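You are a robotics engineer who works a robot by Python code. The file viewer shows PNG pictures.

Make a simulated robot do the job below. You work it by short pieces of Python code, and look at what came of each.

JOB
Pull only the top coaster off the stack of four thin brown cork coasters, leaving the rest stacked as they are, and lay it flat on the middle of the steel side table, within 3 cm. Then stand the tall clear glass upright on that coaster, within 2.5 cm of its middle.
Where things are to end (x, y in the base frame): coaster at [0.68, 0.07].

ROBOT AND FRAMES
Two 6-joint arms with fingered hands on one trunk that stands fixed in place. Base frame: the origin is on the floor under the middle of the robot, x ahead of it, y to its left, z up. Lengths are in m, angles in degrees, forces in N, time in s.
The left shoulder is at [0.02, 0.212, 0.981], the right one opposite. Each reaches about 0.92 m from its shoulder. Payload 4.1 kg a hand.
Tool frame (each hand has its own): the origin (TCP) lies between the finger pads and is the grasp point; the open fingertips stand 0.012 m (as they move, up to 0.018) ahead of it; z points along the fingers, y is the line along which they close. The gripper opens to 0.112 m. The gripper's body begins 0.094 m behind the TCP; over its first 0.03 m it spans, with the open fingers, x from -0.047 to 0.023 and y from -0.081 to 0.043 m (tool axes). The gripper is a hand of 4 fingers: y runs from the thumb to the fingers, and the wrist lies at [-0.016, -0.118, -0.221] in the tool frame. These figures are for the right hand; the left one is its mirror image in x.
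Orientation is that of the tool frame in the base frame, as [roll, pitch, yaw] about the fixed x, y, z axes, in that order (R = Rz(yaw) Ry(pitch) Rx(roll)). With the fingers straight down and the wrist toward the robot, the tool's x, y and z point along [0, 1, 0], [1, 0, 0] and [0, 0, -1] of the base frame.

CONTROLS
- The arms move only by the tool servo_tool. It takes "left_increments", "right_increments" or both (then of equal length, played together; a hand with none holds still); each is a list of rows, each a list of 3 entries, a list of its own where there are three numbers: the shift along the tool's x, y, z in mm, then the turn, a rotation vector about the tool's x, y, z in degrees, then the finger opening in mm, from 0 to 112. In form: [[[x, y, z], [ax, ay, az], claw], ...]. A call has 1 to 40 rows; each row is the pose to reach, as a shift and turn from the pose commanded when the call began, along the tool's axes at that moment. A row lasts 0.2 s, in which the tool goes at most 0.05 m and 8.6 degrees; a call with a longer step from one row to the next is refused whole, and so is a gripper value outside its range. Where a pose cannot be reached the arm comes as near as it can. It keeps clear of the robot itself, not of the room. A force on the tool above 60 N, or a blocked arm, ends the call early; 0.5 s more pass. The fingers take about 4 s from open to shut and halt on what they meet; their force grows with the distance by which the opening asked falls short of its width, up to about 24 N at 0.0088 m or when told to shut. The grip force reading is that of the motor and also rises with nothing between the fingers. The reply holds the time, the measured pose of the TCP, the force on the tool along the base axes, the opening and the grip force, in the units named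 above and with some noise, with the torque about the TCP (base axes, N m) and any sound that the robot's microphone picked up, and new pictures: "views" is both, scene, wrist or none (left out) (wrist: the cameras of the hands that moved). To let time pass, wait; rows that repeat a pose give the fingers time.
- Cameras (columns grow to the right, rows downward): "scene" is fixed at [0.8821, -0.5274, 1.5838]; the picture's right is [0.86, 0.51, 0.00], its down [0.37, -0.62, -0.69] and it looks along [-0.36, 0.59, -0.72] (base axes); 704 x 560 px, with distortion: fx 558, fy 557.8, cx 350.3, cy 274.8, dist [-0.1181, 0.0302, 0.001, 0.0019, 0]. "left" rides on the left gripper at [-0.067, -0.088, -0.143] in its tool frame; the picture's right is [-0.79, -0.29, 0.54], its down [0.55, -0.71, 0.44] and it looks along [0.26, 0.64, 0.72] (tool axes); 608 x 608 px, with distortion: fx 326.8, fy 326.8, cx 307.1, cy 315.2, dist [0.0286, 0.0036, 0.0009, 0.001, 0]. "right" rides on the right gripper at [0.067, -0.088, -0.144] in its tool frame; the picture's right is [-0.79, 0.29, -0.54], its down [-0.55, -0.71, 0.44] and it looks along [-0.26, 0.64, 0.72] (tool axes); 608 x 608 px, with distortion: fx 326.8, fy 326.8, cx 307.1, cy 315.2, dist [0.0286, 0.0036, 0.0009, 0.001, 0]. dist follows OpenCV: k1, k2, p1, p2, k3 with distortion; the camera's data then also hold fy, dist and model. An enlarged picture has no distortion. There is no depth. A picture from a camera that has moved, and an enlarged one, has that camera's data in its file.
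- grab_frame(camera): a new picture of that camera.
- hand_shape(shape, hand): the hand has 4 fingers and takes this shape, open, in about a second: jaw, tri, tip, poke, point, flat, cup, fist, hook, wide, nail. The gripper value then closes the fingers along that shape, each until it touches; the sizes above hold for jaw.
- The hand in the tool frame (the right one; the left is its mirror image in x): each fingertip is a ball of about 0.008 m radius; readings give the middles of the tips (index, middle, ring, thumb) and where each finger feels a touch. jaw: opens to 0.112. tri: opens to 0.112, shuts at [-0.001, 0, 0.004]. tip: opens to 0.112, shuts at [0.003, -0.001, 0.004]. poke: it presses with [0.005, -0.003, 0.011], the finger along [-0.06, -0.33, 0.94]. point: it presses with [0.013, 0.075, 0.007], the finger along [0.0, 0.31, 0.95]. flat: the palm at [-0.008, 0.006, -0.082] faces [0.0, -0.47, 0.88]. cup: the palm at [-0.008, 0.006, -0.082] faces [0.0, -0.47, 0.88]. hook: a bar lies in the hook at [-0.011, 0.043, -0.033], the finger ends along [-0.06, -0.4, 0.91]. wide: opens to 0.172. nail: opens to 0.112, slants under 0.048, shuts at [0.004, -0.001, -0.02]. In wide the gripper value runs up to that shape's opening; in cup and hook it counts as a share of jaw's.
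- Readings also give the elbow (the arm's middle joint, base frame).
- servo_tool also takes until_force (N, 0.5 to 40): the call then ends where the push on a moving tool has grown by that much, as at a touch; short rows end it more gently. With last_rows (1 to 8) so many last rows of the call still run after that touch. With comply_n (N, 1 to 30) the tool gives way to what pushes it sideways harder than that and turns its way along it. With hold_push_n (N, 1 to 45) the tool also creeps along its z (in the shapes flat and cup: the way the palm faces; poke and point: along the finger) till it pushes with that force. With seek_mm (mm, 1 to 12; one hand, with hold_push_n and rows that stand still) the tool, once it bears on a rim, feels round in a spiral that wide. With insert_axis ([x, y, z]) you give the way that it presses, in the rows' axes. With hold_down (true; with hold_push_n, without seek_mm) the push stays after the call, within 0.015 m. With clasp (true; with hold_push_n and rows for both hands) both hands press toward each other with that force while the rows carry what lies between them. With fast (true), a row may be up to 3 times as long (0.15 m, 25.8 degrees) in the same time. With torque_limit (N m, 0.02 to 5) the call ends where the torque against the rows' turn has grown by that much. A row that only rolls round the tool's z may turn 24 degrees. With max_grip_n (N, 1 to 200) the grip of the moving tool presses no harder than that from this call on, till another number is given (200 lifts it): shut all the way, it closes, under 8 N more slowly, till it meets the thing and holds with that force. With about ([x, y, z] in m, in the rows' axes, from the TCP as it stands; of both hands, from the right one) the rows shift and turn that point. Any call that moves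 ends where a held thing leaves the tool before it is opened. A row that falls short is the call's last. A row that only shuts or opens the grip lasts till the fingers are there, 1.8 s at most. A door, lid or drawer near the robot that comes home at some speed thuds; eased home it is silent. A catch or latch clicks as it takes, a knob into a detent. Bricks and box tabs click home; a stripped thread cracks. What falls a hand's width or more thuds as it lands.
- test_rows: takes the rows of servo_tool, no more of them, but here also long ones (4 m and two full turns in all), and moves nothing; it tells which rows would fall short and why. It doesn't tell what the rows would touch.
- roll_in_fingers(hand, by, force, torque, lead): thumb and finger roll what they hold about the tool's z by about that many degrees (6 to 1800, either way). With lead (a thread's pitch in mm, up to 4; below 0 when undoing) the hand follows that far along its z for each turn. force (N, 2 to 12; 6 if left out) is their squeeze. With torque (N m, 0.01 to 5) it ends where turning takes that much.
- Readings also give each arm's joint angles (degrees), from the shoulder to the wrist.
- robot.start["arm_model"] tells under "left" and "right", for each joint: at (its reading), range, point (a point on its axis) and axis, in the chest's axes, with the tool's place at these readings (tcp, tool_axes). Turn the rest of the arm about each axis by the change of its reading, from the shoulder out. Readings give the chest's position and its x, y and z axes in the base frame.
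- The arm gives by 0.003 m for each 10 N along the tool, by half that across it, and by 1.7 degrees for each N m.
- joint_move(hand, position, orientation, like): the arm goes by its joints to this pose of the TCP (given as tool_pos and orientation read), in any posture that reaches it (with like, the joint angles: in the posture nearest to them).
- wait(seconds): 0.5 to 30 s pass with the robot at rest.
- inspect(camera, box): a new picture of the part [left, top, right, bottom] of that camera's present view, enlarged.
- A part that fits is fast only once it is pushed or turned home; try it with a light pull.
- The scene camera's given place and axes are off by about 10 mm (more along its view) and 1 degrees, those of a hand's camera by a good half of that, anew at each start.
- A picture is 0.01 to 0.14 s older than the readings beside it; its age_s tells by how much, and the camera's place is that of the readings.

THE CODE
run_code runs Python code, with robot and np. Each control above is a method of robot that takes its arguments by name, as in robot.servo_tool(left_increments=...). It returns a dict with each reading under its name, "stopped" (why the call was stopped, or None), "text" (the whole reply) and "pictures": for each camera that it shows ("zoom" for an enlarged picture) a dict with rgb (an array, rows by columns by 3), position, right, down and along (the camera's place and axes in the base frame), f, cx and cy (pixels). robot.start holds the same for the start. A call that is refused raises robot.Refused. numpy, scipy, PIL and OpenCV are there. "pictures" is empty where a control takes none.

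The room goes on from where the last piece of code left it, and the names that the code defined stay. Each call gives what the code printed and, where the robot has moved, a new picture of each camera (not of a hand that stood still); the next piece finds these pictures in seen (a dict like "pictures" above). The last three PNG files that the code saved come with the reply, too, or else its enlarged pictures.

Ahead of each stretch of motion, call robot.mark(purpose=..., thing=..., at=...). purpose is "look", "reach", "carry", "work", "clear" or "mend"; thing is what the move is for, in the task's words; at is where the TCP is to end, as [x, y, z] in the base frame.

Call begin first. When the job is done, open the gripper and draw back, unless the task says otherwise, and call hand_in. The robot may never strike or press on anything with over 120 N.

Request:
begin()

```text
The code runs in /workdir/runs/start0.
clock: 0.0
left_tool_pos: [0.434, 0.167, 1.158]
left_orientation: [179.9, 0.0, 90.0]
left_ft_force: [0.4, 0.1, 0.4]
left_torque: [-0.02, -0.02, -0.02]
left_opening: 0.1115
left_gripper_force: 0.1
left_shape: jaw
left_fingertips: [[-0.0121, 0.0626, 0.0034], [0.0113, 0.0643, 0.0041], [0.0345, 0.064, 0.0008], [0.001, -0.0641, 0.0021]]
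left_joint angles: [-36.8, 0.9, 0.0, 106.2, -42.9, 58.4, 48.6]
left_elbow: [0.0528, 0.3156, 1.3374]
right_tool_pos: [0.5331, -0.2479, 1.1072]
right_orientation: [-179.9, 0.0, 89.9]
right_ft_force: [-1.1, 0.3, -0.1]
right_torque: [-0.03, 0.03, 0.02]
right_opening: 0.1117
right_gripper_force: 0.1
right_shape: jaw
right_fingertips: [[0.012, 0.0626, 0.0046], [-0.0106, 0.0641, 0.0043], [-0.0348, 0.064, 0.0004], [0.0001, -0.0638, 0.0018]]
right_joint angles: [-17.1, 11.2, 0.0, 96.1, -37.6, 46.0, 30.6]
right_elbow: [0.128, -0.3038, 1.3281]
chest position: [0.0005, -0.0, 0.9809]
chest axes: [[1.0, 0.0, 0.0], [0.0, 1.0, 0.0], [0.0, 0.0, 1.0]]
at 0 s; pictures: scene, right, left
```

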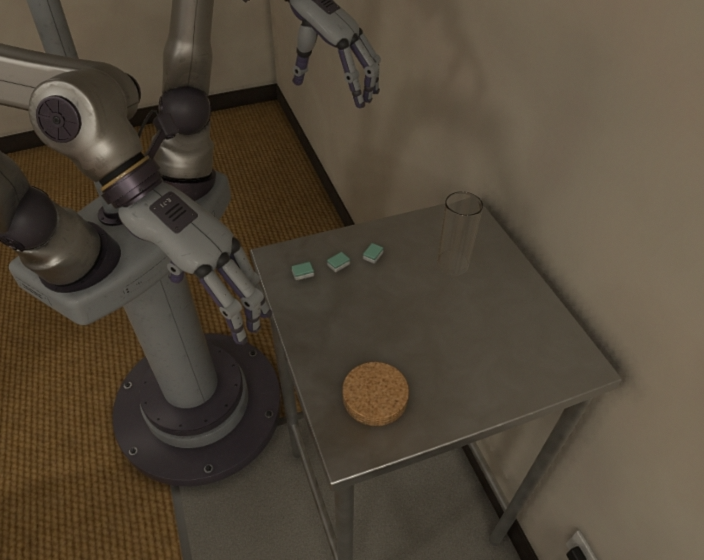

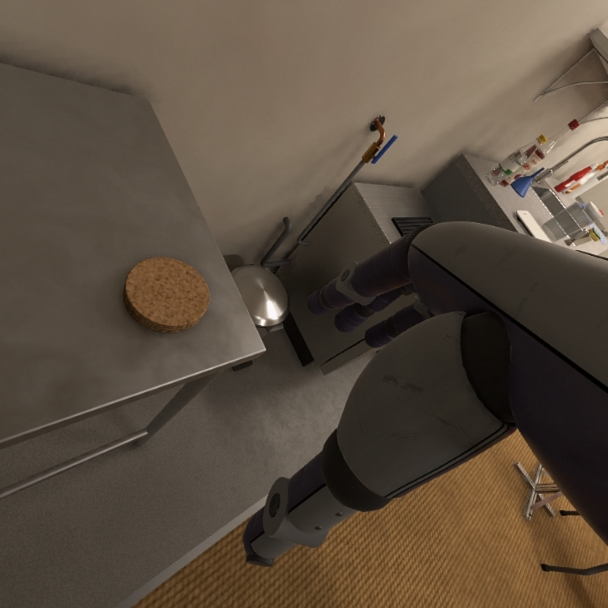

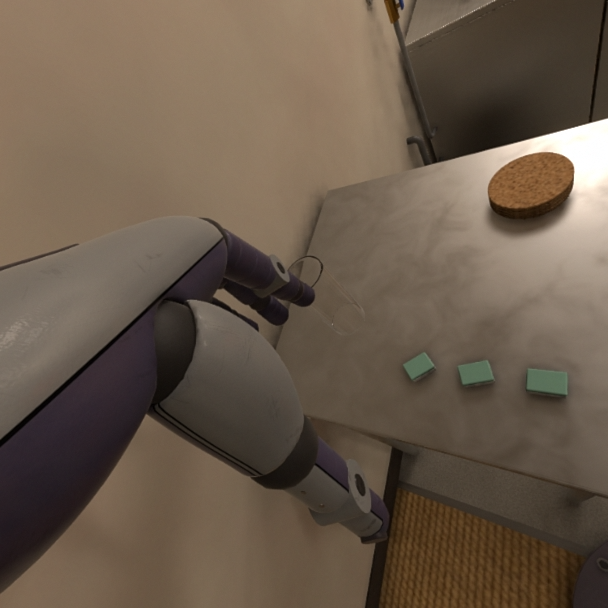

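```python
import numpy as np, cv2
from PIL import Image
print(robot.start.keys())
for k,v in robot.start['pictures'].items():
    print(k,{a:(b if a!='rgb' else b.shape) for a,b in v.items()})
print(robot.start['arm_model'])
z1=robot.inspect(camera='scene',box=[326,345,426,445])
z2=robot.inspect(camera='right',box=[110,240,225,350])
z3=robot.inspect(camera='left',box=[475,130,590,240])
for z in (z1,z2,z3):
    print({a:(b if a!='rgb' else b.shape) for a,b in z['pictures']['zoom'].items()})
print(z1['text'])
```

```text
dict_keys(['stopped', 'text', 'clock', 'left_tool_pos', 'left_orientation', 'left_ft_force', 'left_torque', 'left_opening', 'left_gripper_force', 'left_shape', 'left_fingertips', 'left_joint angles', 'left_elbow', 'right_tool_pos', 'right_orientation', 'right_ft_force', 'right_torque', 'right_opening', 'right_gripper_force', 'right_shape', 'right_fingertips', 'right_joint angles', 'right_elbow', 'chest position', 'chest axes', 'pictures', 'arm_model'])
scene {'position': array([ 0.8821, -0.5274,  1.5838]), 'right': array([0.858 , 0.5137, 0.    ]), 'down': array([ 0.371 , -0.6196, -0.6917]), 'along': array([-0.3553,  0.5934, -0.7222]), 'f': 558.0, 'cx': 350.3, 'cy': 274.8, 'fy': 557.8, 'dist': array([-0.1181,  0.0302,  0.001 ,  0.0019,  0.    ]), 'model': 'radial', 'age_s': 0.125, 'rgb': (560, 704, 3)}
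right {'position': array([ 0.4443, -0.18  ,  1.2522]), 'right': array([ 0.286 , -0.7931,  0.5378]), 'down': array([-0.7109, -0.5519, -0.4358]), 'along': array([ 0.6424, -0.2577, -0.7217]), 'f': 326.8, 'cx': 307.1, 'cy': 315.2, 'fy': 326.8, 'dist': array([0.0286, 0.0036, 0.0009, 0.001 , 0.    ]), 'model': 'radial', 'age_s': 0.119, 'rgb': (608, 608, 3)}
left {'position': array([0.3442, 0.0999, 1.3011]), 'right': array([-0.2859, -0.792 , -0.5395]), 'down': array([-0.7098,  0.5533, -0.436 ]), 'along': array([ 0.6438,  0.2583, -0.7203]), 'f': 326.8, 'cx': 307.1, 'cy': 315.2, 'fy': 326.8, 'dist': array([0.0286, 0.0036, 0.0009, 0.001 , 0.    ]), 'model': 'radial', 'age_s': 0.1, 'rgb': (608, 608, 3)}
{'left': {'at': [-36.81, 0.85, 0.0, 106.23, -42.89, 58.39, 48.57], 'range': [[-129.0, 129.0], [-84.0, 118.0], [0.0, 0.0], [2.0, 147.0], [-164.0, 164.0], [-115.0, 115.0], [-172.0, 172.0]], 'point': [[0.02, 0.1566, -0.1514], [0.02, 0.2119, 0.0], [0.0213, 0.2493, 0.1052], [0.0535, 0.3158, 0.3577], [0.1308, 0.2643, 0.3854], [0.3144, 0.1838, 0.3984], [0.3566, 0.1837, 0.3425]], 'axis': [[0.0, 0.3429, 0.9394], [0.5991, 0.7521, -0.2745], [0.0, 0.0, 0.0], [0.5991, 0.7521, -0.2745], [-0.7653, 0.6387, 0.0795], [0.599, 0.6616, 0.4511], [-0.6017, 0.0002, 0.7987]], 'slides': [False, False, False, False, False, False, False], 'tcp': [0.4326, 0.1672, 0.177], 'tool_axes': [[0.0002, 1.0, -0.0001], [1.0, -0.0002, -0.0001], [-0.0001, -0.0001, -1.0]]}, 'right': {'at': [-17.14, 11.16, 0.0, 96.09, -37.61, 46.0, 30.59], 'range': [[-129.0, 129.0], [-84.0, 118.0], [0.0, 0.0], [2.0, 147.0], [-164.0, 164.0], [-115.0, 115.0], [-172.0, 172.0]], 'point': [[0.02, -0.1566, -0.1514], [0.02, -0.2119, 0.0], [0.0407, -0.2435, 0.1051], [0.1229, -0.3049, 0.3473], [0.2152, -0.2809, 0.3646], [0.4149, -0.2649, 0.349], [0.457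, -0.2649, 0.2931]], 'axis': [[0.0, 0.3429, -0.9394], [-0.2947, 0.8977, 0.3277], [0.0, 0.0, 0.0], [-0.2947, 0.8977, 0.3277], [0.9126, 0.3661, -0.1822], [-0.4065, 0.8608, -0.3063], [0.6018, 0.0, -0.7986]], 'slides': [False, False, False, False, False, False, False], 'tcp': [0.5331, -0.2484, 0.1276], 'tool_axes': [[0.0, 1.0, 0.0], [1.0, 0.0, 0.0], [0.0, 0.0, -1.0]]}}
{'position': array([ 0.8821, -0.5274,  1.5838]), 'right': array([0.858 , 0.5137, 0.    ]), 'down': array([ 0.371 , -0.6196, -0.6917]), 'along': array([-0.3553,  0.5934, -0.7222]), 'f': 3084.0, 'cx': 208.8, 'cy': -389.0, 'age_s': 0.125, 'rgb': (563, 704, 3)}
{'position': array([ 0.4443, -0.18  ,  1.2522]), 'right': array([ 0.286 , -0.7931,  0.5378]), 'down': array([-0.7109, -0.5519, -0.4358]), 'along': array([ 0.6424, -0.2577, -0.7217]), 'f': 1751.0, 'cx': 1046.8, 'cy': 411.9, 'age_s': 0.119, 'rgb': (608, 608, 3)}
{'position': array([0.3442, 0.0999, 1.3011]), 'right': array([-0.2859, -0.792 , -0.5395]), 'down': array([-0.7098,  0.5533, -0.436 ]), 'along': array([ 0.6438,  0.2583, -0.7203]), 'f': 1791.8, 'cx': -904.1, 'cy': 1005.1, 'age_s': 0.1, 'rgb': (608, 608, 3)}
5.53 times; it has an f, cx and cy of its own
at 0 s; pictures: 002_zoom.png, 003_zoom.png, 004_zoom.png
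```

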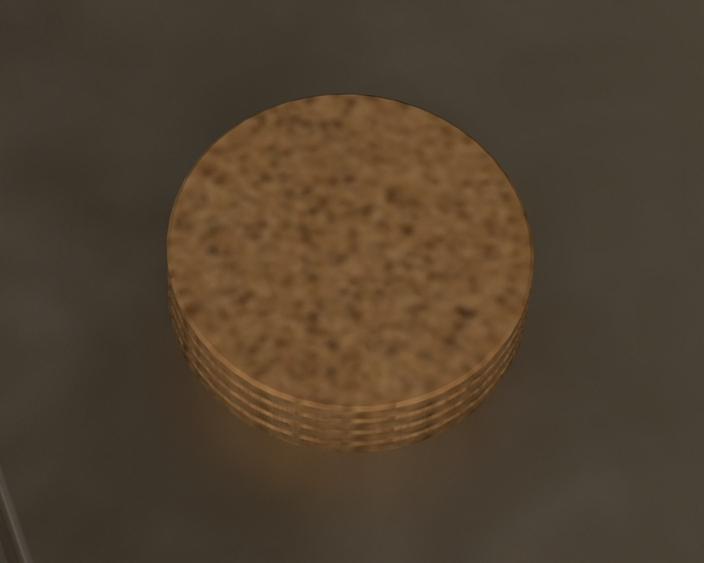

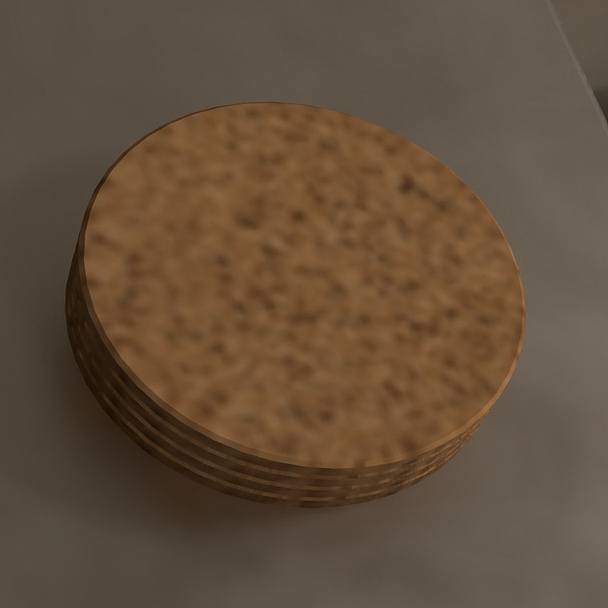

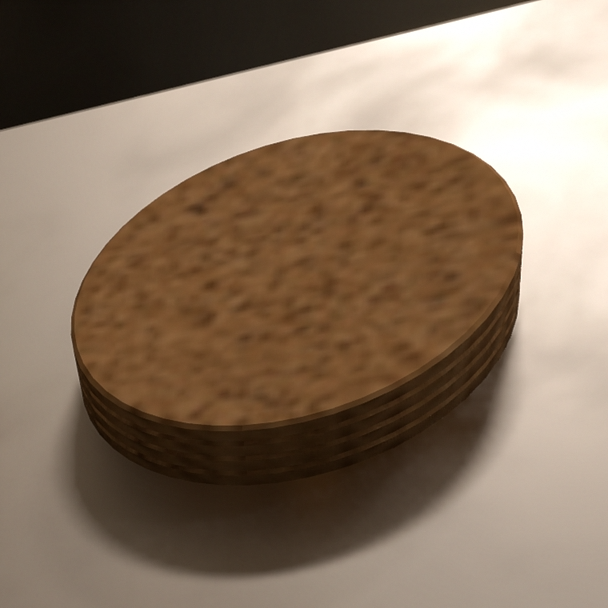

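```python
def ray(p,u,v):
    K=np.array([[p['f'],0,p['cx']],[0,p.get('fy',p['f']),p['cy']],[0,0,1.]])
    if 'dist' in p:
        x,y=cv2.undistortPointsIter(np.array([[[u,v]]],float),K,np.array(p['dist']),None,None,(3,100,1e-9))[0,0]
    else:
        x,y=(u-p['cx'])/p['f'],(v-p['cy'])/p['f']
    d=np.array(p['right'])*x+np.array(p['down'])*y+np.array(p['along'])
    return np.array(p['position']),d/np.linalg.norm(d)
def proj(p,P):
    P=np.atleast_2d(P)-np.array(p['position'])
    c=np.stack([P@p['right'],P@p['down'],P@p['along']],1)
    K=np.array([[p['f'],0,p['cx']],[0,p.get('fy',p['f']),p['cy']],[0,0,1.]])
    return cv2.projectPoints(c,np.zeros(3),np.zeros(3),K,np.array(p.get('dist',np.zeros(5))))[0][:,0]
def tri(obs):
    A=np.zeros((3,3));b=np.zeros(3);rs=[ray(*o) for o in obs]
    for o,d in rs:
        M=np.eye(3)-np.outer(d,d);A+=M;b+=M@o
    X=np.linalg.solve(A,b)
    return X,[round(float(np.linalg.norm(np.cross(X-o,d))),4) for o,d in rs]
def onz(p,u,v,z):
    o,d=ray(p,u,v);return o+d*(z-o[2])/d[2]
np.set_printoptions(precision=4,suppress=True)
S0,R0,L0=[robot.start['pictures'][k] for k in('scene','right','left')]
Z1,Z2,Z3=[z['pictures']['zoom'] for z in(z1,z2,z3)]
print('dark spot',tri([(Z1,464,313),(Z2,407,184),(Z3,198,209)]))
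print('dark spot RL',tri([(Z2,407,184),(Z3,198,209)]))
print('corner far right',tri([(S0,622,380),(R0,146,96),(L0,329,191)]))
print('corner near right',tri([(S0,333,481),(R0,265,350)]))
print('block',tri([(S0,302,269),(L0,547,381)]),tri([(S0,338,260),(L0,475,372)]),tri([(S0,373,251),(L0,418,365)]))
g1=robot.inspect(camera='scene',box=[410,180,510,285])
g2=robot.inspect(camera='left',box=[270,240,380,350])
g3=robot.inspect(camera='scene',box=[230,170,650,500])
```

```text
dark spot (array([ 0.7223, -0.1327,  0.8803]), [0.0009, 0.0052, 0.0046])
dark spot RL (array([ 0.724 , -0.1335,  0.878 ]), [0.0048, 0.0048])
corner far right (array([1.0064, 0.0979, 0.8559]), [0.0034, 0.006, 0.006])
corner near right (array([ 0.6988, -0.277 ,  0.856 ]), [0.0057, 0.0057])
block (array([0.4508, 0.0264, 0.8715]), [0.0008, 0.0008]) (array([0.4943, 0.0792, 0.8718]), [0.0013, 0.0013]) (array([0.5376, 0.1319, 0.8727]), [0.0015, 0.0015])
at 0 s; pictures: 005_zoom.png, 006_zoom.png, 007_zoom.png
```

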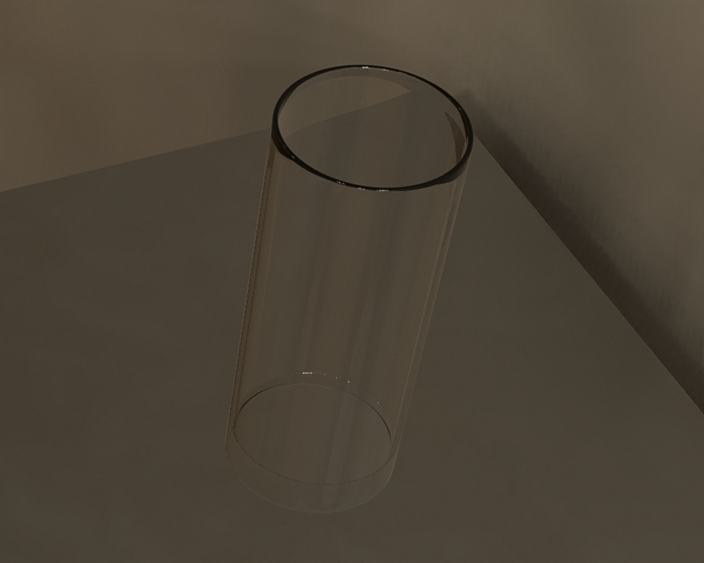

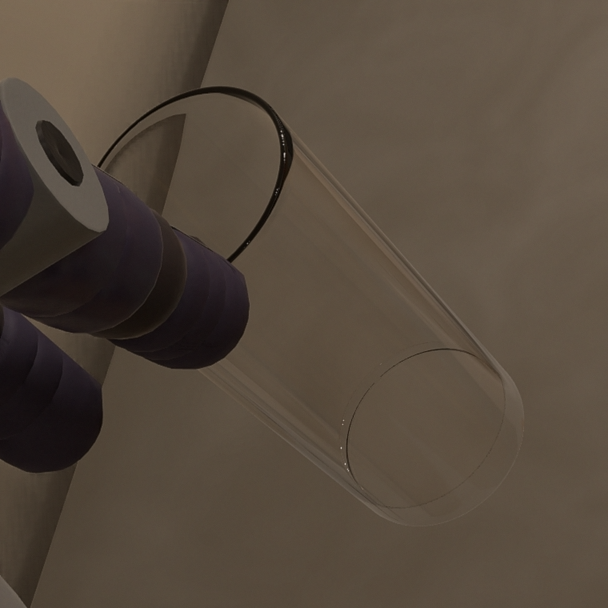

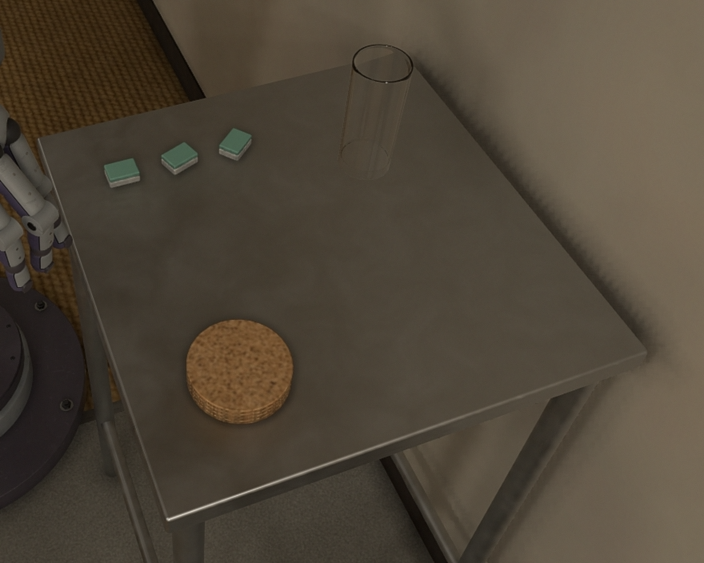

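```python
from scipy.optimize import least_squares
from scipy.spatial.transform import Rotation as Rot
G1,G2,G3=[z['pictures']['zoom'] for z in(g1,g2,g3)]
def circ(p,pts,z):
    P=np.array([onz(p,u,v,z)[:2] for u,v in pts])
    r=least_squares(lambda x:np.linalg.norm(P-x[:2],axis=1)-x[2],[*P.mean(0),0.04])
    return r.x,np.abs(r.fun).max()
t1=[(345,94),(167,245),(533,258),(355,409),(220,139),(480,150),(220,355),(480,365)]
t2=[(265,102),(80,240),(525,315),(345,470),(140,142),(440,162),(160,405),(480,415)]
t3=[(360,130),(72,325),(522,228),(225,429),(200,175),(480,160),(400,378),(110,397)]
for p,t in((Z1,t1),(Z2,t2),(Z3,t3)): print(circ(p,t,0.879))
for z in (0.856,0.858,0.86,0.862):
    print(z,onz(Z1,355,452,z),onz(Z1,355,409,.879),'|',onz(Z3,235,485,z),onz(Z3,230,429,.879))
for nm,(u,v) in dict(nl=(39,138),fl=(415,62),fr=(646,352),nr=(168,520)).items(): print(nm,onz(G3,u,v,0.857))
print('glass top',tri([(G1,372,128),(G2,193,183)]))
print('glass inner bottom',tri([(G1,313,433),(G2,426,428)]))
print('glass bottom',circ(G1,[(224,452),(238,489),(275,508),(320,513),(365,503),(392,478)],0.857))
for z in (0.99,1.0,1.01):
    print(z,circ(G1,[(272,128),(300,81),(360,65),(430,81),(473,130),(450,178),(385,191),(310,174)],z),circ(G2,[(100,163),(150,110),(215,87),(270,105),(293,155),(272,215),(232,260)],z))
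```

```text
(array([ 0.6866, -0.1284,  0.0479]), np.float64(0.0008094627260081186))
(array([ 0.6803, -0.133 ,  0.0487]), np.float64(0.00033326316682906476))
(array([ 0.6925, -0.1303,  0.0486]), np.float64(0.0007311750815066978))
0.856 [ 0.7115 -0.1688  0.856 ] [ 0.7111 -0.1697  0.879 ] | [ 0.6616 -0.0929  0.856 ] [ 0.6607 -0.0929  0.879 ]
0.858 [ 0.712  -0.1698  0.858 ] [ 0.7111 -0.1697  0.879 ] | [ 0.6602 -0.0921  0.858 ] [ 0.6607 -0.0929  0.879 ]
0.86 [ 0.7125 -0.1708  0.86  ] [ 0.7111 -0.1697  0.879 ] | [ 0.6588 -0.0912  0.86  ] [ 0.6607 -0.0929  0.879 ]
0.862 [ 0.7129 -0.1717  0.862 ] [ 0.7111 -0.1697  0.879 ] | [ 0.6574 -0.0903  0.862 ] [ 0.6607 -0.0929  0.879 ]
nl [0.3298 0.0308 0.857 ]
fl [0.656  0.3905 0.857 ]
fr [1.0046 0.0929 0.857 ]
nr [ 0.7025 -0.2762  0.857 ]
glass top (array([0.6744, 0.1858, 1.0045]), [0.0006, 0.0006])
glass inner bottom (array([0.6736, 0.1893, 0.8688]), [0.0015, 0.0015])
glass bottom (array([0.6718, 0.189 , 0.0296]), np.float64(0.001409749464575373))
0.99 (array([0.6693, 0.2032, 0.0318]), np.float64(0.0007240390489078735)) (array([0.6917, 0.1951, 0.0334]), np.float64(0.0011989999122905756))
1.0 (array([0.6729, 0.1909, 0.0313]), np.float64(0.0007118457331926932)) (array([0.6805, 0.1921, 0.0323]), np.float64(0.0011604592533450836))
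1.01 (array([0.6764, 0.1786, 0.0308]), np.float64(0.0006996524175727041)) (array([0.6694, 0.189 , 0.0312]), np.float64(0.0011219185942310216))
at 0 s; pictures: none, as the robot has not moved
```

```python
def Rof(o): return Rot.from_euler('xyz',o,degrees=True).as_matrix()
def tips(r,h):
    return np.array(r[h+'_tool_pos'])+np.array(r[h+'_fingertips'])@Rof(r[h+'_orientation']).T
def draw_balls(p,P,name,rad=0.008,gain=1.8):
    im=np.clip(p['rgb'].astype(float)*gain,0,255).astype(np.uint8).copy()
    for X in P:
        d=X-p['position'];D=np.linalg.norm(d);d/=D
        a=np.cross(d,[0,0,1]);a/=np.linalg.norm(a);b=np.cross(d,a)
        t=np.linspace(0,2*np.pi,24,endpoint=False)
        for u,v in proj(p,X+rad*(np.outer(np.cos(t),a)+np.outer(np.sin(t),b))):
            cv2.circle(im,(int(round(u)),int(round(v))),1,(0,255,0),-1)
    Image.fromarray(im).save(name)
st=robot.start
f1=robot.inspect(camera='scene',box=[160,245,285,355]);print(f1.keys())
f2=robot.inspect(camera='scene',box=[280,30,395,120])
f3=robot.inspect(camera='right',box=[295,265,405,375])
F1,F2,F3=[z['pictures']['zoom'] for z in(f1,f2,f3)]
draw_balls(F1,tips(st,'right'),'a.png');draw_balls(F2,tips(st,'left'),'b.png');draw_balls(F3,tips(st,'right'),'c.png',gain=3)
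```

```text
dict_keys(['stopped', 'text', '5.03 times; it has an f, cx and cy of its own', 'pictures'])
at 0 s; pictures: a.png, b.png, c.png
```

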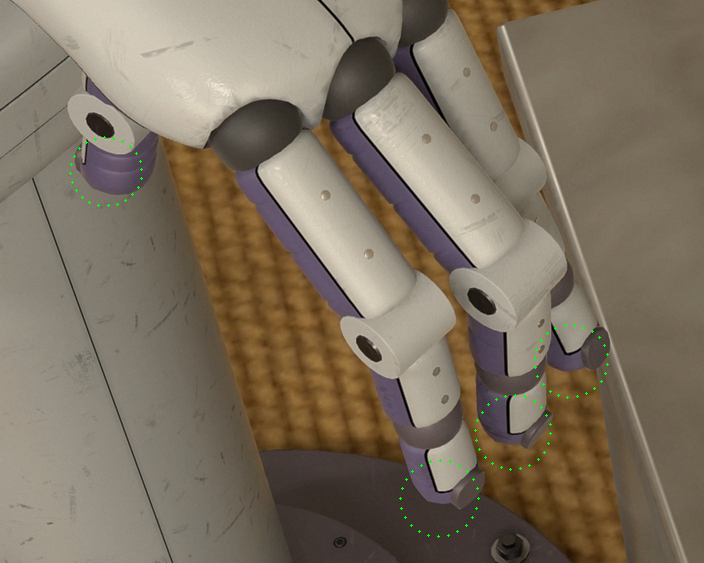

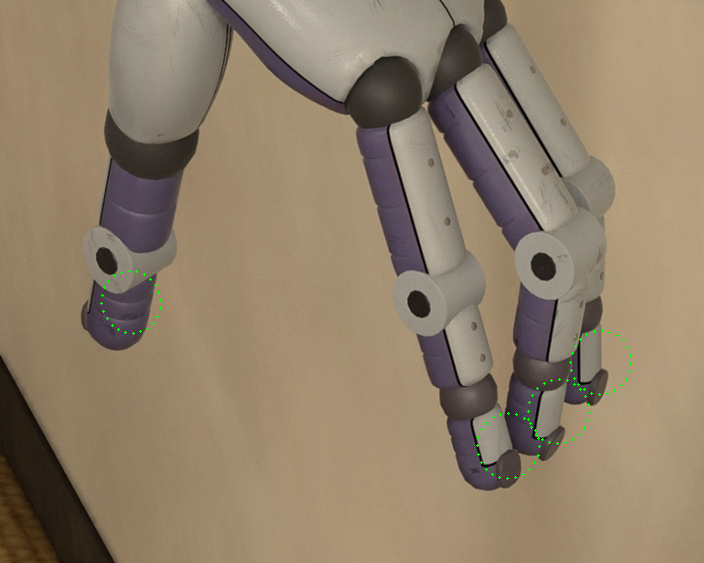

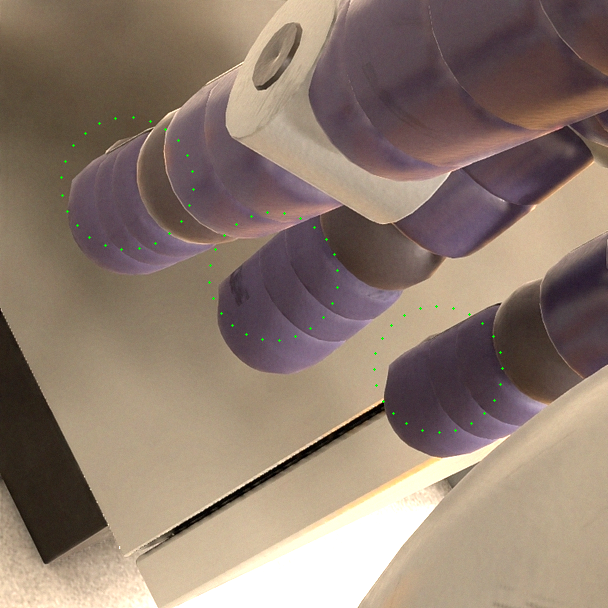

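```python
f4=robot.inspect(camera='right',box=[220,480,330,590])
f5=robot.inspect(camera='left',box=[230,245,340,355])
f6=robot.inspect(camera='left',box=[310,465,420,575])
F4,F5,F6=[z['pictures']['zoom'] for z in(f4,f5,f6)]
draw_balls(F4,tips(st,'right'),'a.png',gain=3);draw_balls(F5,tips(st,'left'),'b.png',gain=2.5);draw_balls(F6,tips(st,'left'),'c.png',gain=3)
for F,h in((F1,'right'),(F2,'left'),(F3,'right'),(F4,'right'),(F5,'left'),(F6,'left')): print(proj(F,tips(st,h)).round(0).tolist())
```

```text
[[571.0, 361.0], [513.0, 432.0], [439.0, 498.0], [106.0, 171.0]]
[[508.0, 446.0], [558.0, 411.0], [600.0, 362.0], [131.0, 302.0]]
[[127.0, 183.0], [273.0, 276.0], [437.0, 369.0], [-167.0, 1361.0]]
[[541.0, -995.0], [689.0, -901.0], [854.0, -808.0], [245.0, 192.0]]
[[358.0, 273.0], [211.0, 373.0], [56.0, 465.0], [649.0, 1466.0]]
[[-83.0, -937.0], [-232.0, -836.0], [-389.0, -743.0], [210.0, 268.0]]
at 0 s; pictures: a.png, b.png, c.png
```

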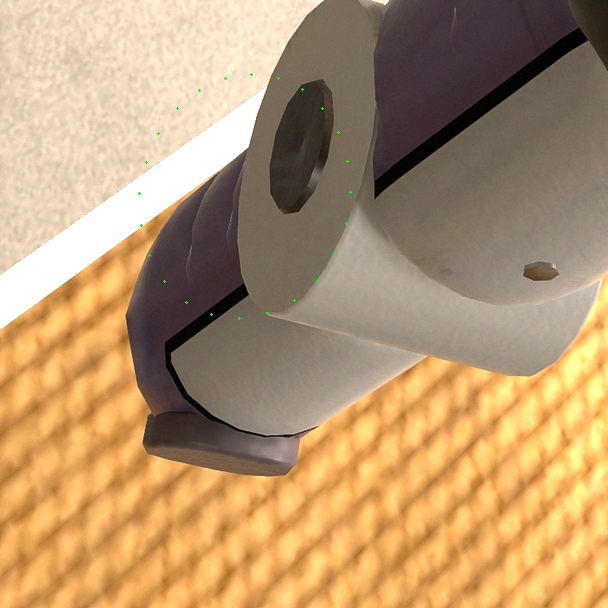

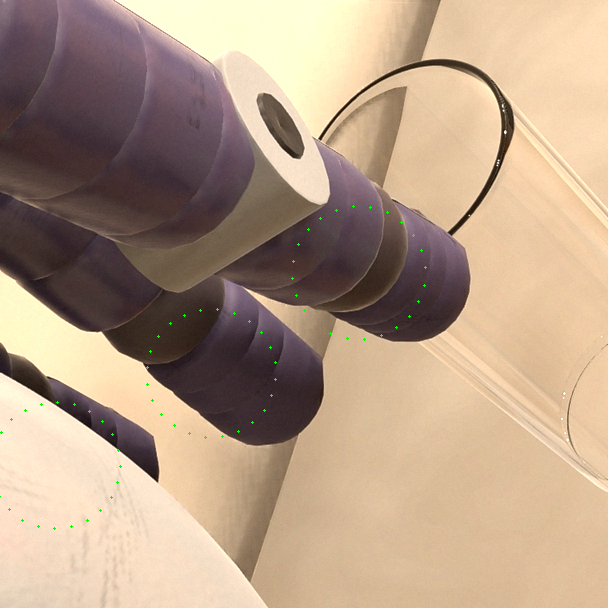

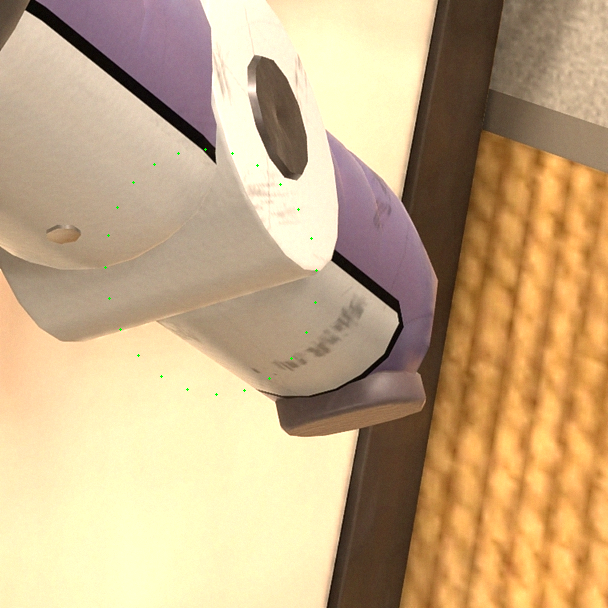

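```python
CI={'scene':0,'right':1,'left':2}
def corr(p,c,x=None):
    x=XC if x is None else x
    d=x[6*CI[c]:6*CI[c]+6]
    M=np.stack([p['right'],p['down'],p['along']],1)
    q=dict(p);q['position']=p['position']+M@d[:3]
    M2=M@Rot.from_rotvec(d[3:]).as_matrix()
    q['right'],q['down'],q['along']=M2.T
    return q
TR,TL=tips(st,'right'),tips(st,'left')
known=[]  # (pic,cam,uv,X,sigma_m)
for F,c,T,idx,uv in ((F1,'scene',TR,[0,1,2,3],[(577,338),(511,409),(444,472),(115,159)]),
                     (F2,'scene',TL,[0,1,2,3],[(488,459),(535,425),(577,375),(116,320)]),
                     (F3,'right',TR,[0,1,2],[(131,212),(279,311),(445,396)]),(F4,'right',TR,[3],[(233,318)]),
                     (F5,'left',TL,[0,1,2],[(408,279),(263,383),(99,478)]),(F6,'left',TL,[3],[(331,278)])):
    for i,w in zip(idx,uv): known.append((F,c,w,T[i],0.0007))
free=[ # (list of obs, sigma, zkey)
 ([(Z1,'scene',(464,313)),(Z2,'right',(407,184)),(Z3,'left',(198,209))],0.0006,'top'),
 ([(G3,'scene',(646,352)),(R0,'right',(146,96)),(L0,'left',(329,191))],0.003,'tab'),
 ([(G3,'scene',(168,520)),(R0,'right',(265,350))],0.002,'tab'),
 ([(G3,'scene',(122,169)),(L0,'left',(547,381))],0.0015,None),
 ([(G3,'scene',(180,155)),(L0,'left',(475,372))],0.0015,None),
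 ([(G3,'scene',(235,141)),(L0,'left',(418,365))],0.0015,None),
 ([(G1,'scene',(313,433)),(G2,'left',(426,428))],0.001,None)]
rims=[(Z1,'scene',t1),(Z2,'right',t2),(Z3,'left',t3)]
bots=[(Z1,'scene',[(355,452),(270,436),(440,432)]),(Z2,'right',[(330,507),(200,484),(110,420)]),(Z3,'left',[(235,485),(350,466),(130,459),(450,412)])]
grim=[(G1,'scene',[(272,128),(300,81),(360,65),(430,81),(473,130),(450,178),(385,191),(310,174)]),(G2,'left',[(100,163),(150,110),(215,87),(270,105),(293,155),(272,215),(232,260)])]
gbot=[(G1,'scene',[(224,452),(238,489),(275,508),(320,513),(365,503),(392,478)]),(G2,'left',[(524,420),(500,485),(420,526),(460,516)])]
def resid(x):
    r=[]
    for c,sp,sr in(('scene',0.010,1.0),('right',0.006,0.6),('left',0.006,0.6)):
        d=x[6*CI[c]:6*CI[c]+6];r+=list(d[:3]/sp)+list(d[3:]/np.radians(sr))
    cx,cy,cr,zt,z0,gx,gy,gr,gz,gr0=x[18:28]
    for p,c,uv,X,s in known:
        o,d=ray(corr(p,c,x),*uv);r+=list(np.cross(X-o,d)/s)
    for obs,s,zk in free:
        ob=[(corr(p,c,x),*uv) for p,c,uv in obs]
        if zk:
            z=zt if zk=='top' else z0
            X=np.mean([onz(*o,z) for o in ob],0)
        else: X=tri(ob)[0]
        for o_ in ob:
            o,d=ray(*o_);r+=list(np.cross(X-o,d)/s)
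    for L,C,z,rr,s in((rims,(cx,cy),zt-0.0004,cr,0.0007),(bots,(cx,cy),z0+0.0004,cr,0.001),(grim,(gx,gy),gz,gr,0.001),(gbot,(gx,gy),z0,gr0,0.0015)):
        for p,c,t in L:
            q=corr(p,c,x)
            r+=[(np.linalg.norm(onz(q,u,v,z)[:2]-C)-rr)/s for u,v in t]
    return np.array(r)
x0=np.r_[np.zeros(18),0.686,-0.13,0.048,0.879,0.858,0.674,0.188,0.031,1.005,0.03]
def solve(x0):
    s=least_squares(resid,x0,x_scale=0.01,diff_step=None,loss='soft_l1',f_scale=2)
    sd=np.sqrt(np.diag(np.linalg.inv(s.jac.T@s.jac)))
    print('rms',np.sqrt(np.mean(s.fun**2)),'max',np.abs(s.fun).max());print(s.x[:18].reshape(3,6));print(s.x[18:]);print(sd[18:])
    return s.x
XC=solve(x0)
```

```text
rms 0.5809603578113374 max 1.757864546520067
[[-0.0017  0.0074 -0.0175  0.0055  0.0066  0.0042]
 [ 0.0002 -0.0032  0.008   0.0049  0.0011  0.0144]
 [-0.0094 -0.0012  0.0016 -0.002   0.0145  0.0097]]
[ 0.6924 -0.1313  0.049   0.8762  0.8525  0.6812  0.1935  0.0319  1.0012
  0.0289]
[0.0011 0.0009 0.0002 0.0016 0.0017 0.0009 0.0012 0.0003 0.0011 0.0008]
at 0 s; pictures: none, as the robot has not moved
```

```python
def Rh(h,tilt=0):  # fingers down, tool y heading h
    return Rof([180,0,90+h])@Rot.from_euler('x',tilt,degrees=True).as_matrix()
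CMD={'right':[np.array([0.5331,-0.2482,1.108]),Rh(0),112.],'left':[np.array([0.4333,0.1671,1.158]),Rh(0),112.]}
from scipy.interpolate import make_interp_spline
def plan(h,pts,R=None,op=None,n=None,v=0.16,bez=False):
    p0,R0_,o0=CMD[h];R=R0_ if R is None else R;op=o0 if op is None else op
    P=np.vstack([p0]+[np.array(p,float) for p in pts])
    t=np.linspace(0,1,400)
    from math import comb
    k=len(P)-1
    C=sum(comb(k,i)*np.outer((1-t)**(k-i)*t**i,P[i]) for i in range(k+1))  # Bezier
    s=np.r_[0,np.cumsum(np.linalg.norm(np.diff(C,axis=0),axis=1))]
    rv=Rot.from_matrix(R0_.T@R).as_rotvec(degrees=True)
    if n is None: n=int(max(2,np.ceil(s[-1]*1.5/(v*0.2)),np.ceil(np.linalg.norm(rv)*1.5/7)))
    rows=[]
    for i in range(1,n+1):
        u=i/n;w=3*u*u-2*u**3
        X=np.array([np.interp(w*s[-1],s,C[:,j]) for j in range(3)]) if s[-1]>1e-9 else p0
        rows.append([[float(a) for a in R0_.T@(X-p0)*1000],[float(a) for a in rv*w],float(o0+(op-o0)*w)])
    return rows,[P[-1],R,op]
def show(r,h):
    print('stopped:',r['stopped'],'t',r['clock'])
    for k in r:
        if k.startswith(h) and 'elbow' not in k: print(' ',k,r[k])
    for k in r:
        if not k.startswith(('left','right','chest')) and k not in('stopped','text','clock','pictures'): print(' *',k,r[k])
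def go(h,pts,R=None,op=None,n=None,v=0.16,**kw):
    rows,new=plan(h,pts,R,op,n,v)
    r=robot.servo_tool(**{h+'_increments':rows},**kw)
    CMD[h]=new
    if r['stopped']: CMD[h][0]=np.array(r[h+'_tool_pos'])
    show(r,h);return r
hov=[0.6924,-0.1313,0.912]
rows,_=plan('right',[[0.6924,-0.1313,1.02],hov],Rh(15),112,v=0.2)
print(len(rows),robot.test_rows(right_increments=rows)['text'])
robot.mark(purpose='reach',thing='top coaster',at=[0.6924,-0.1313,0.884])
r=robot.hand_shape(shape='tri',hand='right');show(r,'right')
r=go('right',[[0.6924,-0.1313,1.02],hov],Rh(15),112,v=0.2)
rH=r
```

```text
11 every row is in reach
right fingertips at the last pose, as now bent (base frame): [[0.75, -0.104, 0.908], [0.757, -0.126, 0.908], [0.763, -0.148, 0.912], [0.631, -0.148, 0.91]]
stopped: None t 0.9
  right_tool_pos [0.5331, -0.2479, 1.1072]
  right_orientation [-179.9, 0.0, 89.9]
  right_ft_force [-0.5, 0.6, -0.2]
  right_torque [0.03, 0.0, 0.0]
  right_opening 0.1116
  right_gripper_force 0.1
  right_shape tri
  right_fingertips [[0.012, 0.0626, 0.0046], [-0.0106, 0.0641, 0.0043], [-0.028, -0.0184, -0.0365], [0.0001, -0.0638, 0.0018]]
  right_joint angles [-17.1, 11.2, 0.0, 96.1, -37.6, 46.0, 30.6]
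stopped: None t 3.5
  right_tool_pos [0.6936, -0.1312, 0.9118]
  right_orientation [179.9, -0.1, 104.8]
  right_ft_force [-0.2, -0.4, 0.2]
  right_torque [0.03, -0.05, -0.01]
  right_opening 0.1116
  right_gripper_force 0.1
  right_shape tri
  right_fingertips [[0.012, 0.0626, 0.0046], [-0.0106, 0.0641, 0.0043], [-0.0274, -0.0209, -0.045], [0.0001, -0.0638, 0.0018]]
  right_joint angles [-13.6, 46.2, 0.0, 78.5, -36.3, 26.1, 21.2]
  right joints allow a turn about the tool's z of [0.0, 0.0]
at 4 s; pictures: scene, right
```

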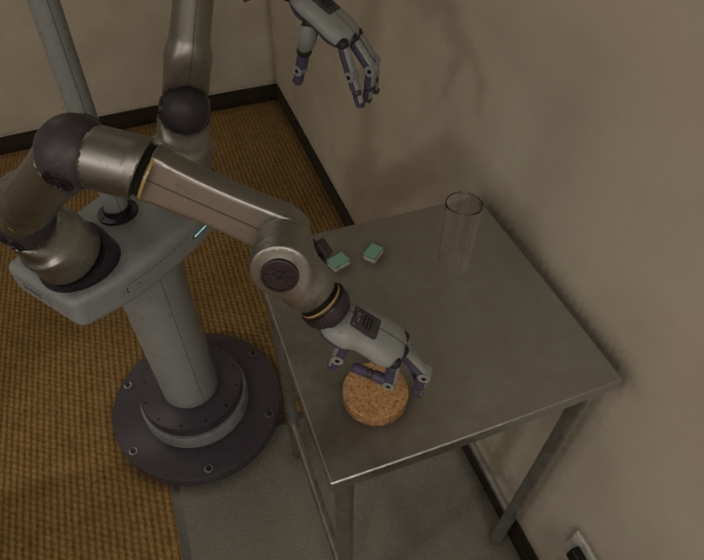

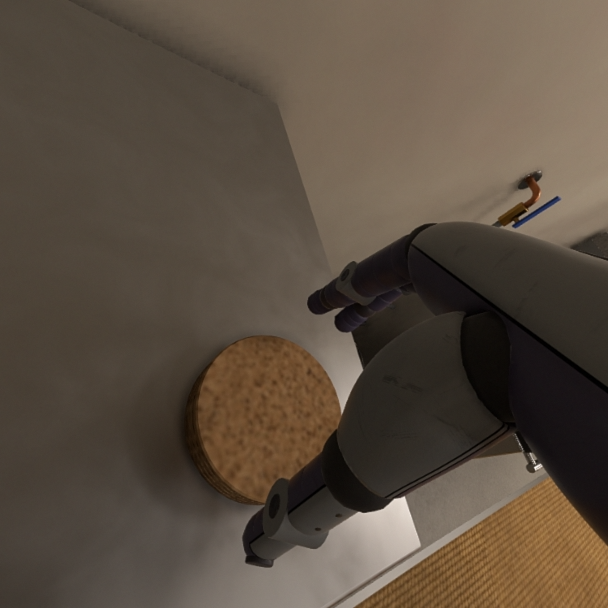

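```python
def zoom(c,box): return robot.inspect(camera=c,box=box)['pictures']['zoom']
def overlay(p,c,name,T=None,circles=(),gain=1.8,rad=0.008):
    q=corr(p,c)
    im=np.clip(p['rgb'].astype(float)*gain,0,255).astype(np.uint8).copy()
    for X in (T if T is not None else []):
        d=X-q['position'];d/=np.linalg.norm(d)
        a=np.cross(d,[0,0,1]);a/=np.linalg.norm(a);b=np.cross(d,a)
        t=np.linspace(0,2*np.pi,16,endpoint=False)
        for u,v in proj(q,X+rad*(np.outer(np.cos(t),a)+np.outer(np.sin(t),b))):
            cv2.circle(im,(int(round(u)),int(round(v))),1,(0,255,0),-1)
    for (x,y,z,rr) in circles:
        t=np.linspace(0,2*np.pi,48,endpoint=False)
        for u,v in proj(q,np.stack([x+rr*np.cos(t),y+rr*np.sin(t),z+0*t],1)):
            cv2.circle(im,(int(round(u)),int(round(v))),1,(0,255,255),-1)
    Image.fromarray(im).save(name)
H1=zoom('scene',[320,335,440,435]);H2=zoom('right',[165,320,365,520]);H3=zoom('left',[465,105,607,247])
TH=tips(rH,'right')
cs=[(XC[18],XC[19],XC[21],XC[20]),(XC[18],XC[19],XC[22],XC[20])]
overlay(H1,'scene','a.png',TH[[0,1,3]],cs);overlay(H2,'right','b.png',None,cs,gain=2);overlay(H3,'left','c.png',TH[[0,1,3]],cs,gain=1.6)
print(proj(corr(H1,'scene'),TH),proj(corr(H3,'left'),TH))
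```

```text
[[579.2994 255.1618]
 [568.8196 328.4855]
 [232.0292 195.8324]
 [100.7297 176.3326]] [[ 72.666  231.4974]
 [116.1409 180.6257]
 [400.1368  55.4158]
 [476.516  291.4413]]
at 4 s; pictures: a.png, b.png, c.png
```

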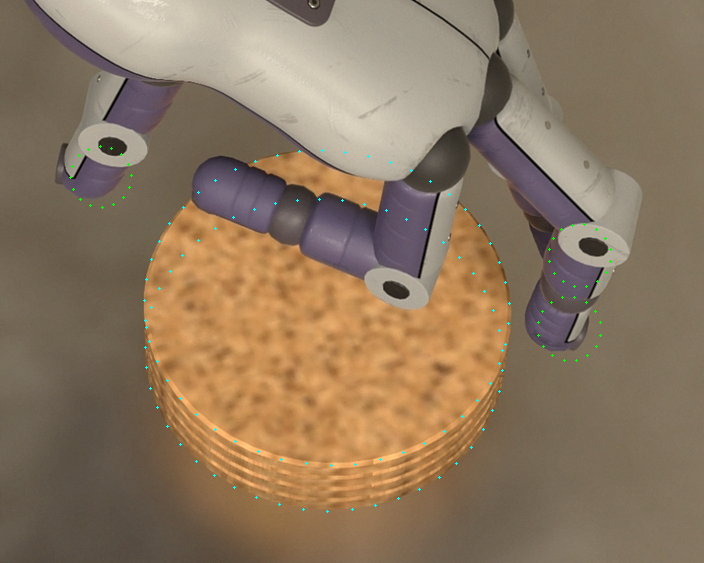

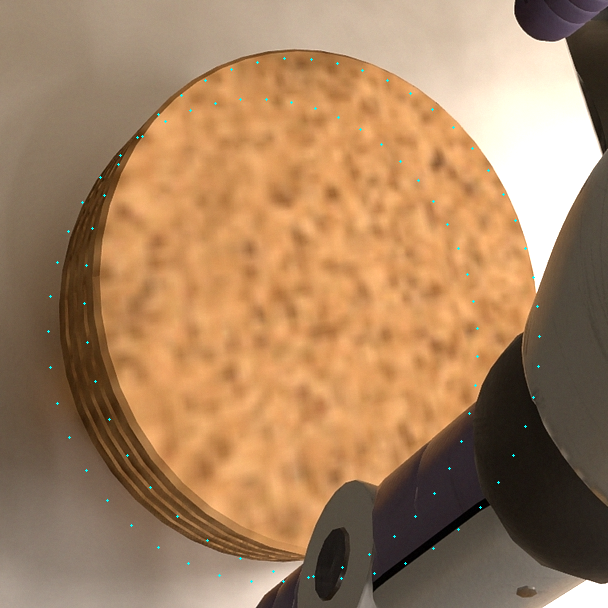

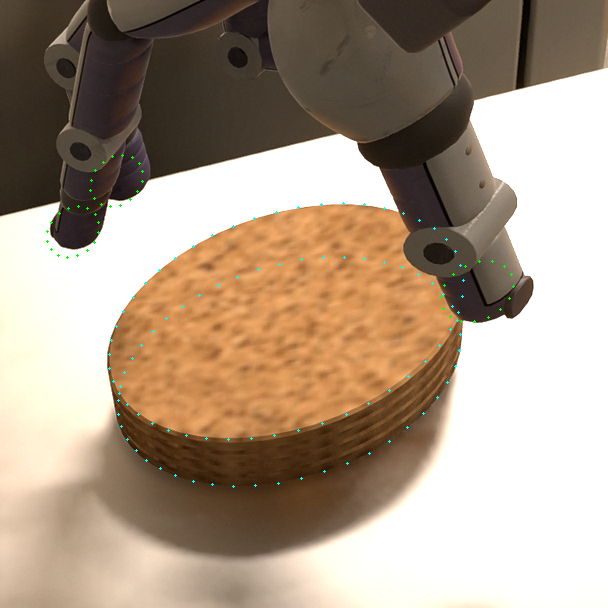

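```python
print(H2['position'],seen['right']['position'],np.array(rH['right_tool_pos'])+Rof(rH['right_orientation'])@(Rof(st['right_orientation']).T@(R0['position']-st['right_tool_pos'])))
K1=zoom('scene',[395,365,440,405]);K2=zoom('scene',[320,340,380,388]);K3=zoom('left',[468,128,508,168]);K4=zoom('left',[555,148,595,188])
def grid(p,gain=2):
    im=np.clip(p['rgb'].astype(float)*gain,0,255).astype(np.uint8).copy();return im
for K,c,nm in((K1,'scene','k1.png'),(K2,'scene','k2.png'),(K3,'left','k3.png'),(K4,'left','k4.png')):
    overlay(K,c,nm,TH,gain=2);print(K['rgb'].shape,K['f'],proj(corr(K,c),TH).round(0).tolist())
Image.open('k1.png').save('a.png');Image.open('k2.png').save('b.png')
Image.fromarray(np.hstack([np.array(Image.open('k3.png')),np.array(Image.open('k4.png'))])).save('c.png')
```

```text
[ 0.5903 -0.0887  1.0566] [ 0.5903 -0.0887  1.0566] [ 0.5899 -0.0888  1.0566]
(563, 704, 3) 7713.4 [[400.0, 220.0], [374.0, 403.0], [-467.0, 71.0], [-795.0, 23.0]]
(563, 704, 3) 6474.2 [[1180.0, 477.0], [1158.0, 631.0], [452.0, 353.0], [177.0, 312.0]]
(608, 608, 3) 5030.5 [[186.0, 478.0], [340.0, 298.0], [1345.0, -145.0], [1616.0, 691.0]]
(608, 608, 3) 5051.2 [[-1095.0, 155.0], [-941.0, -26.0], [69.0, -471.0], [341.0, 368.0]]
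at 4 s; pictures: a.png, b.png, c.png
```

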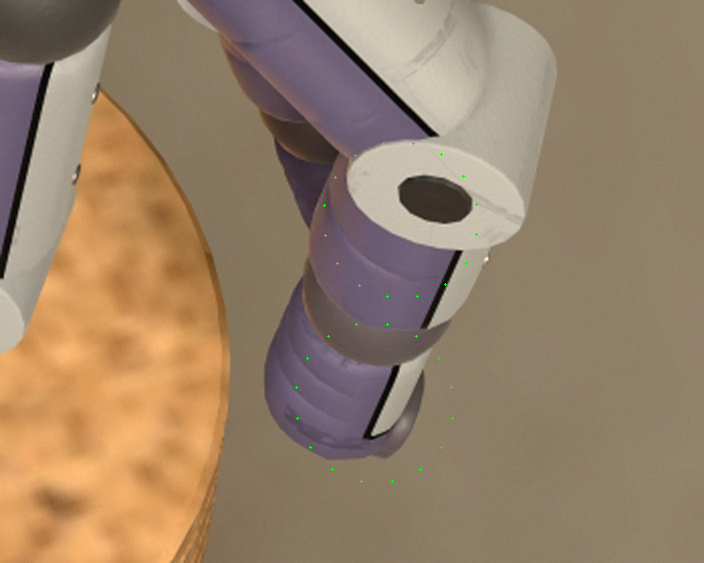

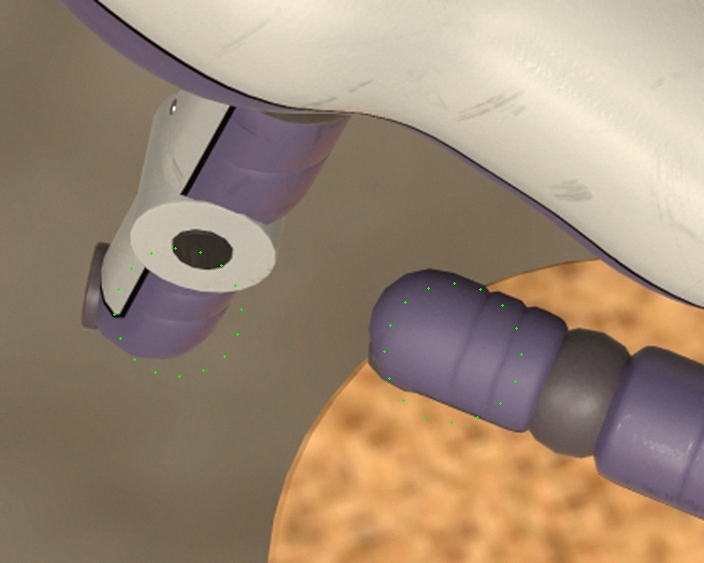

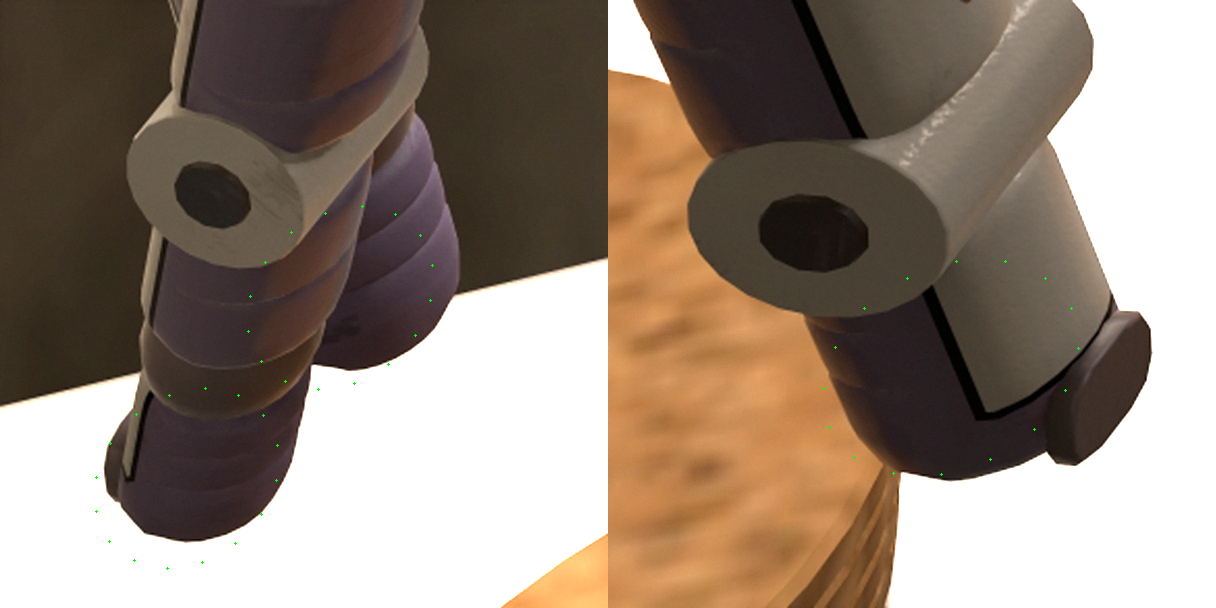

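```python
for K,c,i,uv in((K1,'scene',1,(342,383)),(K2,'scene',3,(160,295)),(K2,'scene',2,(437,335)),(K3,'left',0,(206,454)),(K3,'left',1,(368,282)),(K4,'left',3,(358,372))):
    known.append((K,c,uv,TH[i],0.0005))
tH=[(295,50),(200,76),(145,125),(400,75),(470,140),(520,225),(535,290),(93,280),(105,375),(150,470),(220,532),(290,553)]
rims.append((H2,'right',tH));bots.append((H2,'right',[(60,305),(80,410),(130,492),(200,545),(80,205)]))
free[0][0].append((H2,'right',(437,160)))
XC=solve(XC)
for p,c,uv,X,s in known:
    o,d=ray(corr(p,c),*uv);e=(o+d*((X-o)@d))-X;print(c,(e*1000).round(1))
for p,c,t in rims: print(c,circ(corr(p,c),t,XC[21]-0.0004))
for p,c,t in bots: print(c,[round(1000*(np.linalg.norm(onz(corr(p,c),u,v,XC[22]+.0004)[:2]-XC[18:20])-XC[20]),1) for u,v in t])
cs=[(XC[18],XC[19],XC[21],XC[20]),(XC[18],XC[19],XC[22],XC[20])]
overlay(H2,'right','b.png',None,cs,gain=2)
K5=zoom('right',[175,420,255,500]);overlay(K5,'right','a.png',None,cs,gain=2.6)
```

```text
rms 0.6756905582362509 max 2.4286062098910657
[[-0.0002  0.0006 -0.0243 -0.0038  0.0064 -0.0002]
 [-0.0008 -0.0021  0.0073  0.0083  0.0049  0.017 ]
 [-0.0089 -0.0027  0.0007 -0.0079  0.0114  0.0066]]
[ 0.6954 -0.1309  0.0494  0.8735  0.8498  0.6826  0.1957  0.0321  0.9996
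  0.0295]
[0.0003 0.0003 0.0002 0.0005 0.0007 0.0006 0.0007 0.0003 0.0007 0.0007]
scene [1.2 1.2 0.1]
scene [-0.5 -0.6 -0.1]
scene [ 0.1 -0.1 -0.1]
scene [-0.5 -0.9 -0.1]
scene [ 0.6  0.3 -0. ]
scene [0.1 0.1 0. ]
scene [0.2 0.4 0.5]
scene [-0.2 -0.8 -1. ]
right [ 0.1 -0.5  0.3]
right [-0.5 -0.5 -0.3]
right [ 0.   0.5 -0.3]
right [-0.9  1.1 -0.6]
left [0.2 0.2 0.3]
left [-0.2 -0.  -0.2]
left [-0.2  0.8  0.3]
left [-0.1 -1.3 -0.5]
scene [-0.1  0.   0. ]
scene [-0.3 -0.3 -0.1]
scene [0.  0.5 0.3]
left [ 0.7 -0.2  0.9]
left [-0.  -0.3  0.1]
left [ 0.1  0.7 -0.4]
scene (array([ 0.6955, -0.1309,  0.0493]), np.float64(0.0007555548552414526))
right (array([ 0.6951, -0.1311,  0.0496]), np.float64(0.0005312316900626529))
left (array([ 0.6954, -0.1308,  0.0492]), np.float64(0.001104888981880811))
right (array([ 0.6955, -0.1309,  0.0496]), np.float64(0.0009949175720151415))
scene [np.float64(-0.1), np.float64(0.3), np.float64(0.0)]
right [np.float64(0.1), np.float64(0.1), np.float64(0.4)]
left [np.float64(0.1), np.float64(0.3), np.float64(0.1), np.float64(0.4)]
right [np.float64(-0.7), np.float64(-1.2), np.float64(-1.1), np.float64(-0.7), np.float64(0.3)]
at 4 s; pictures: b.png, a.png
```

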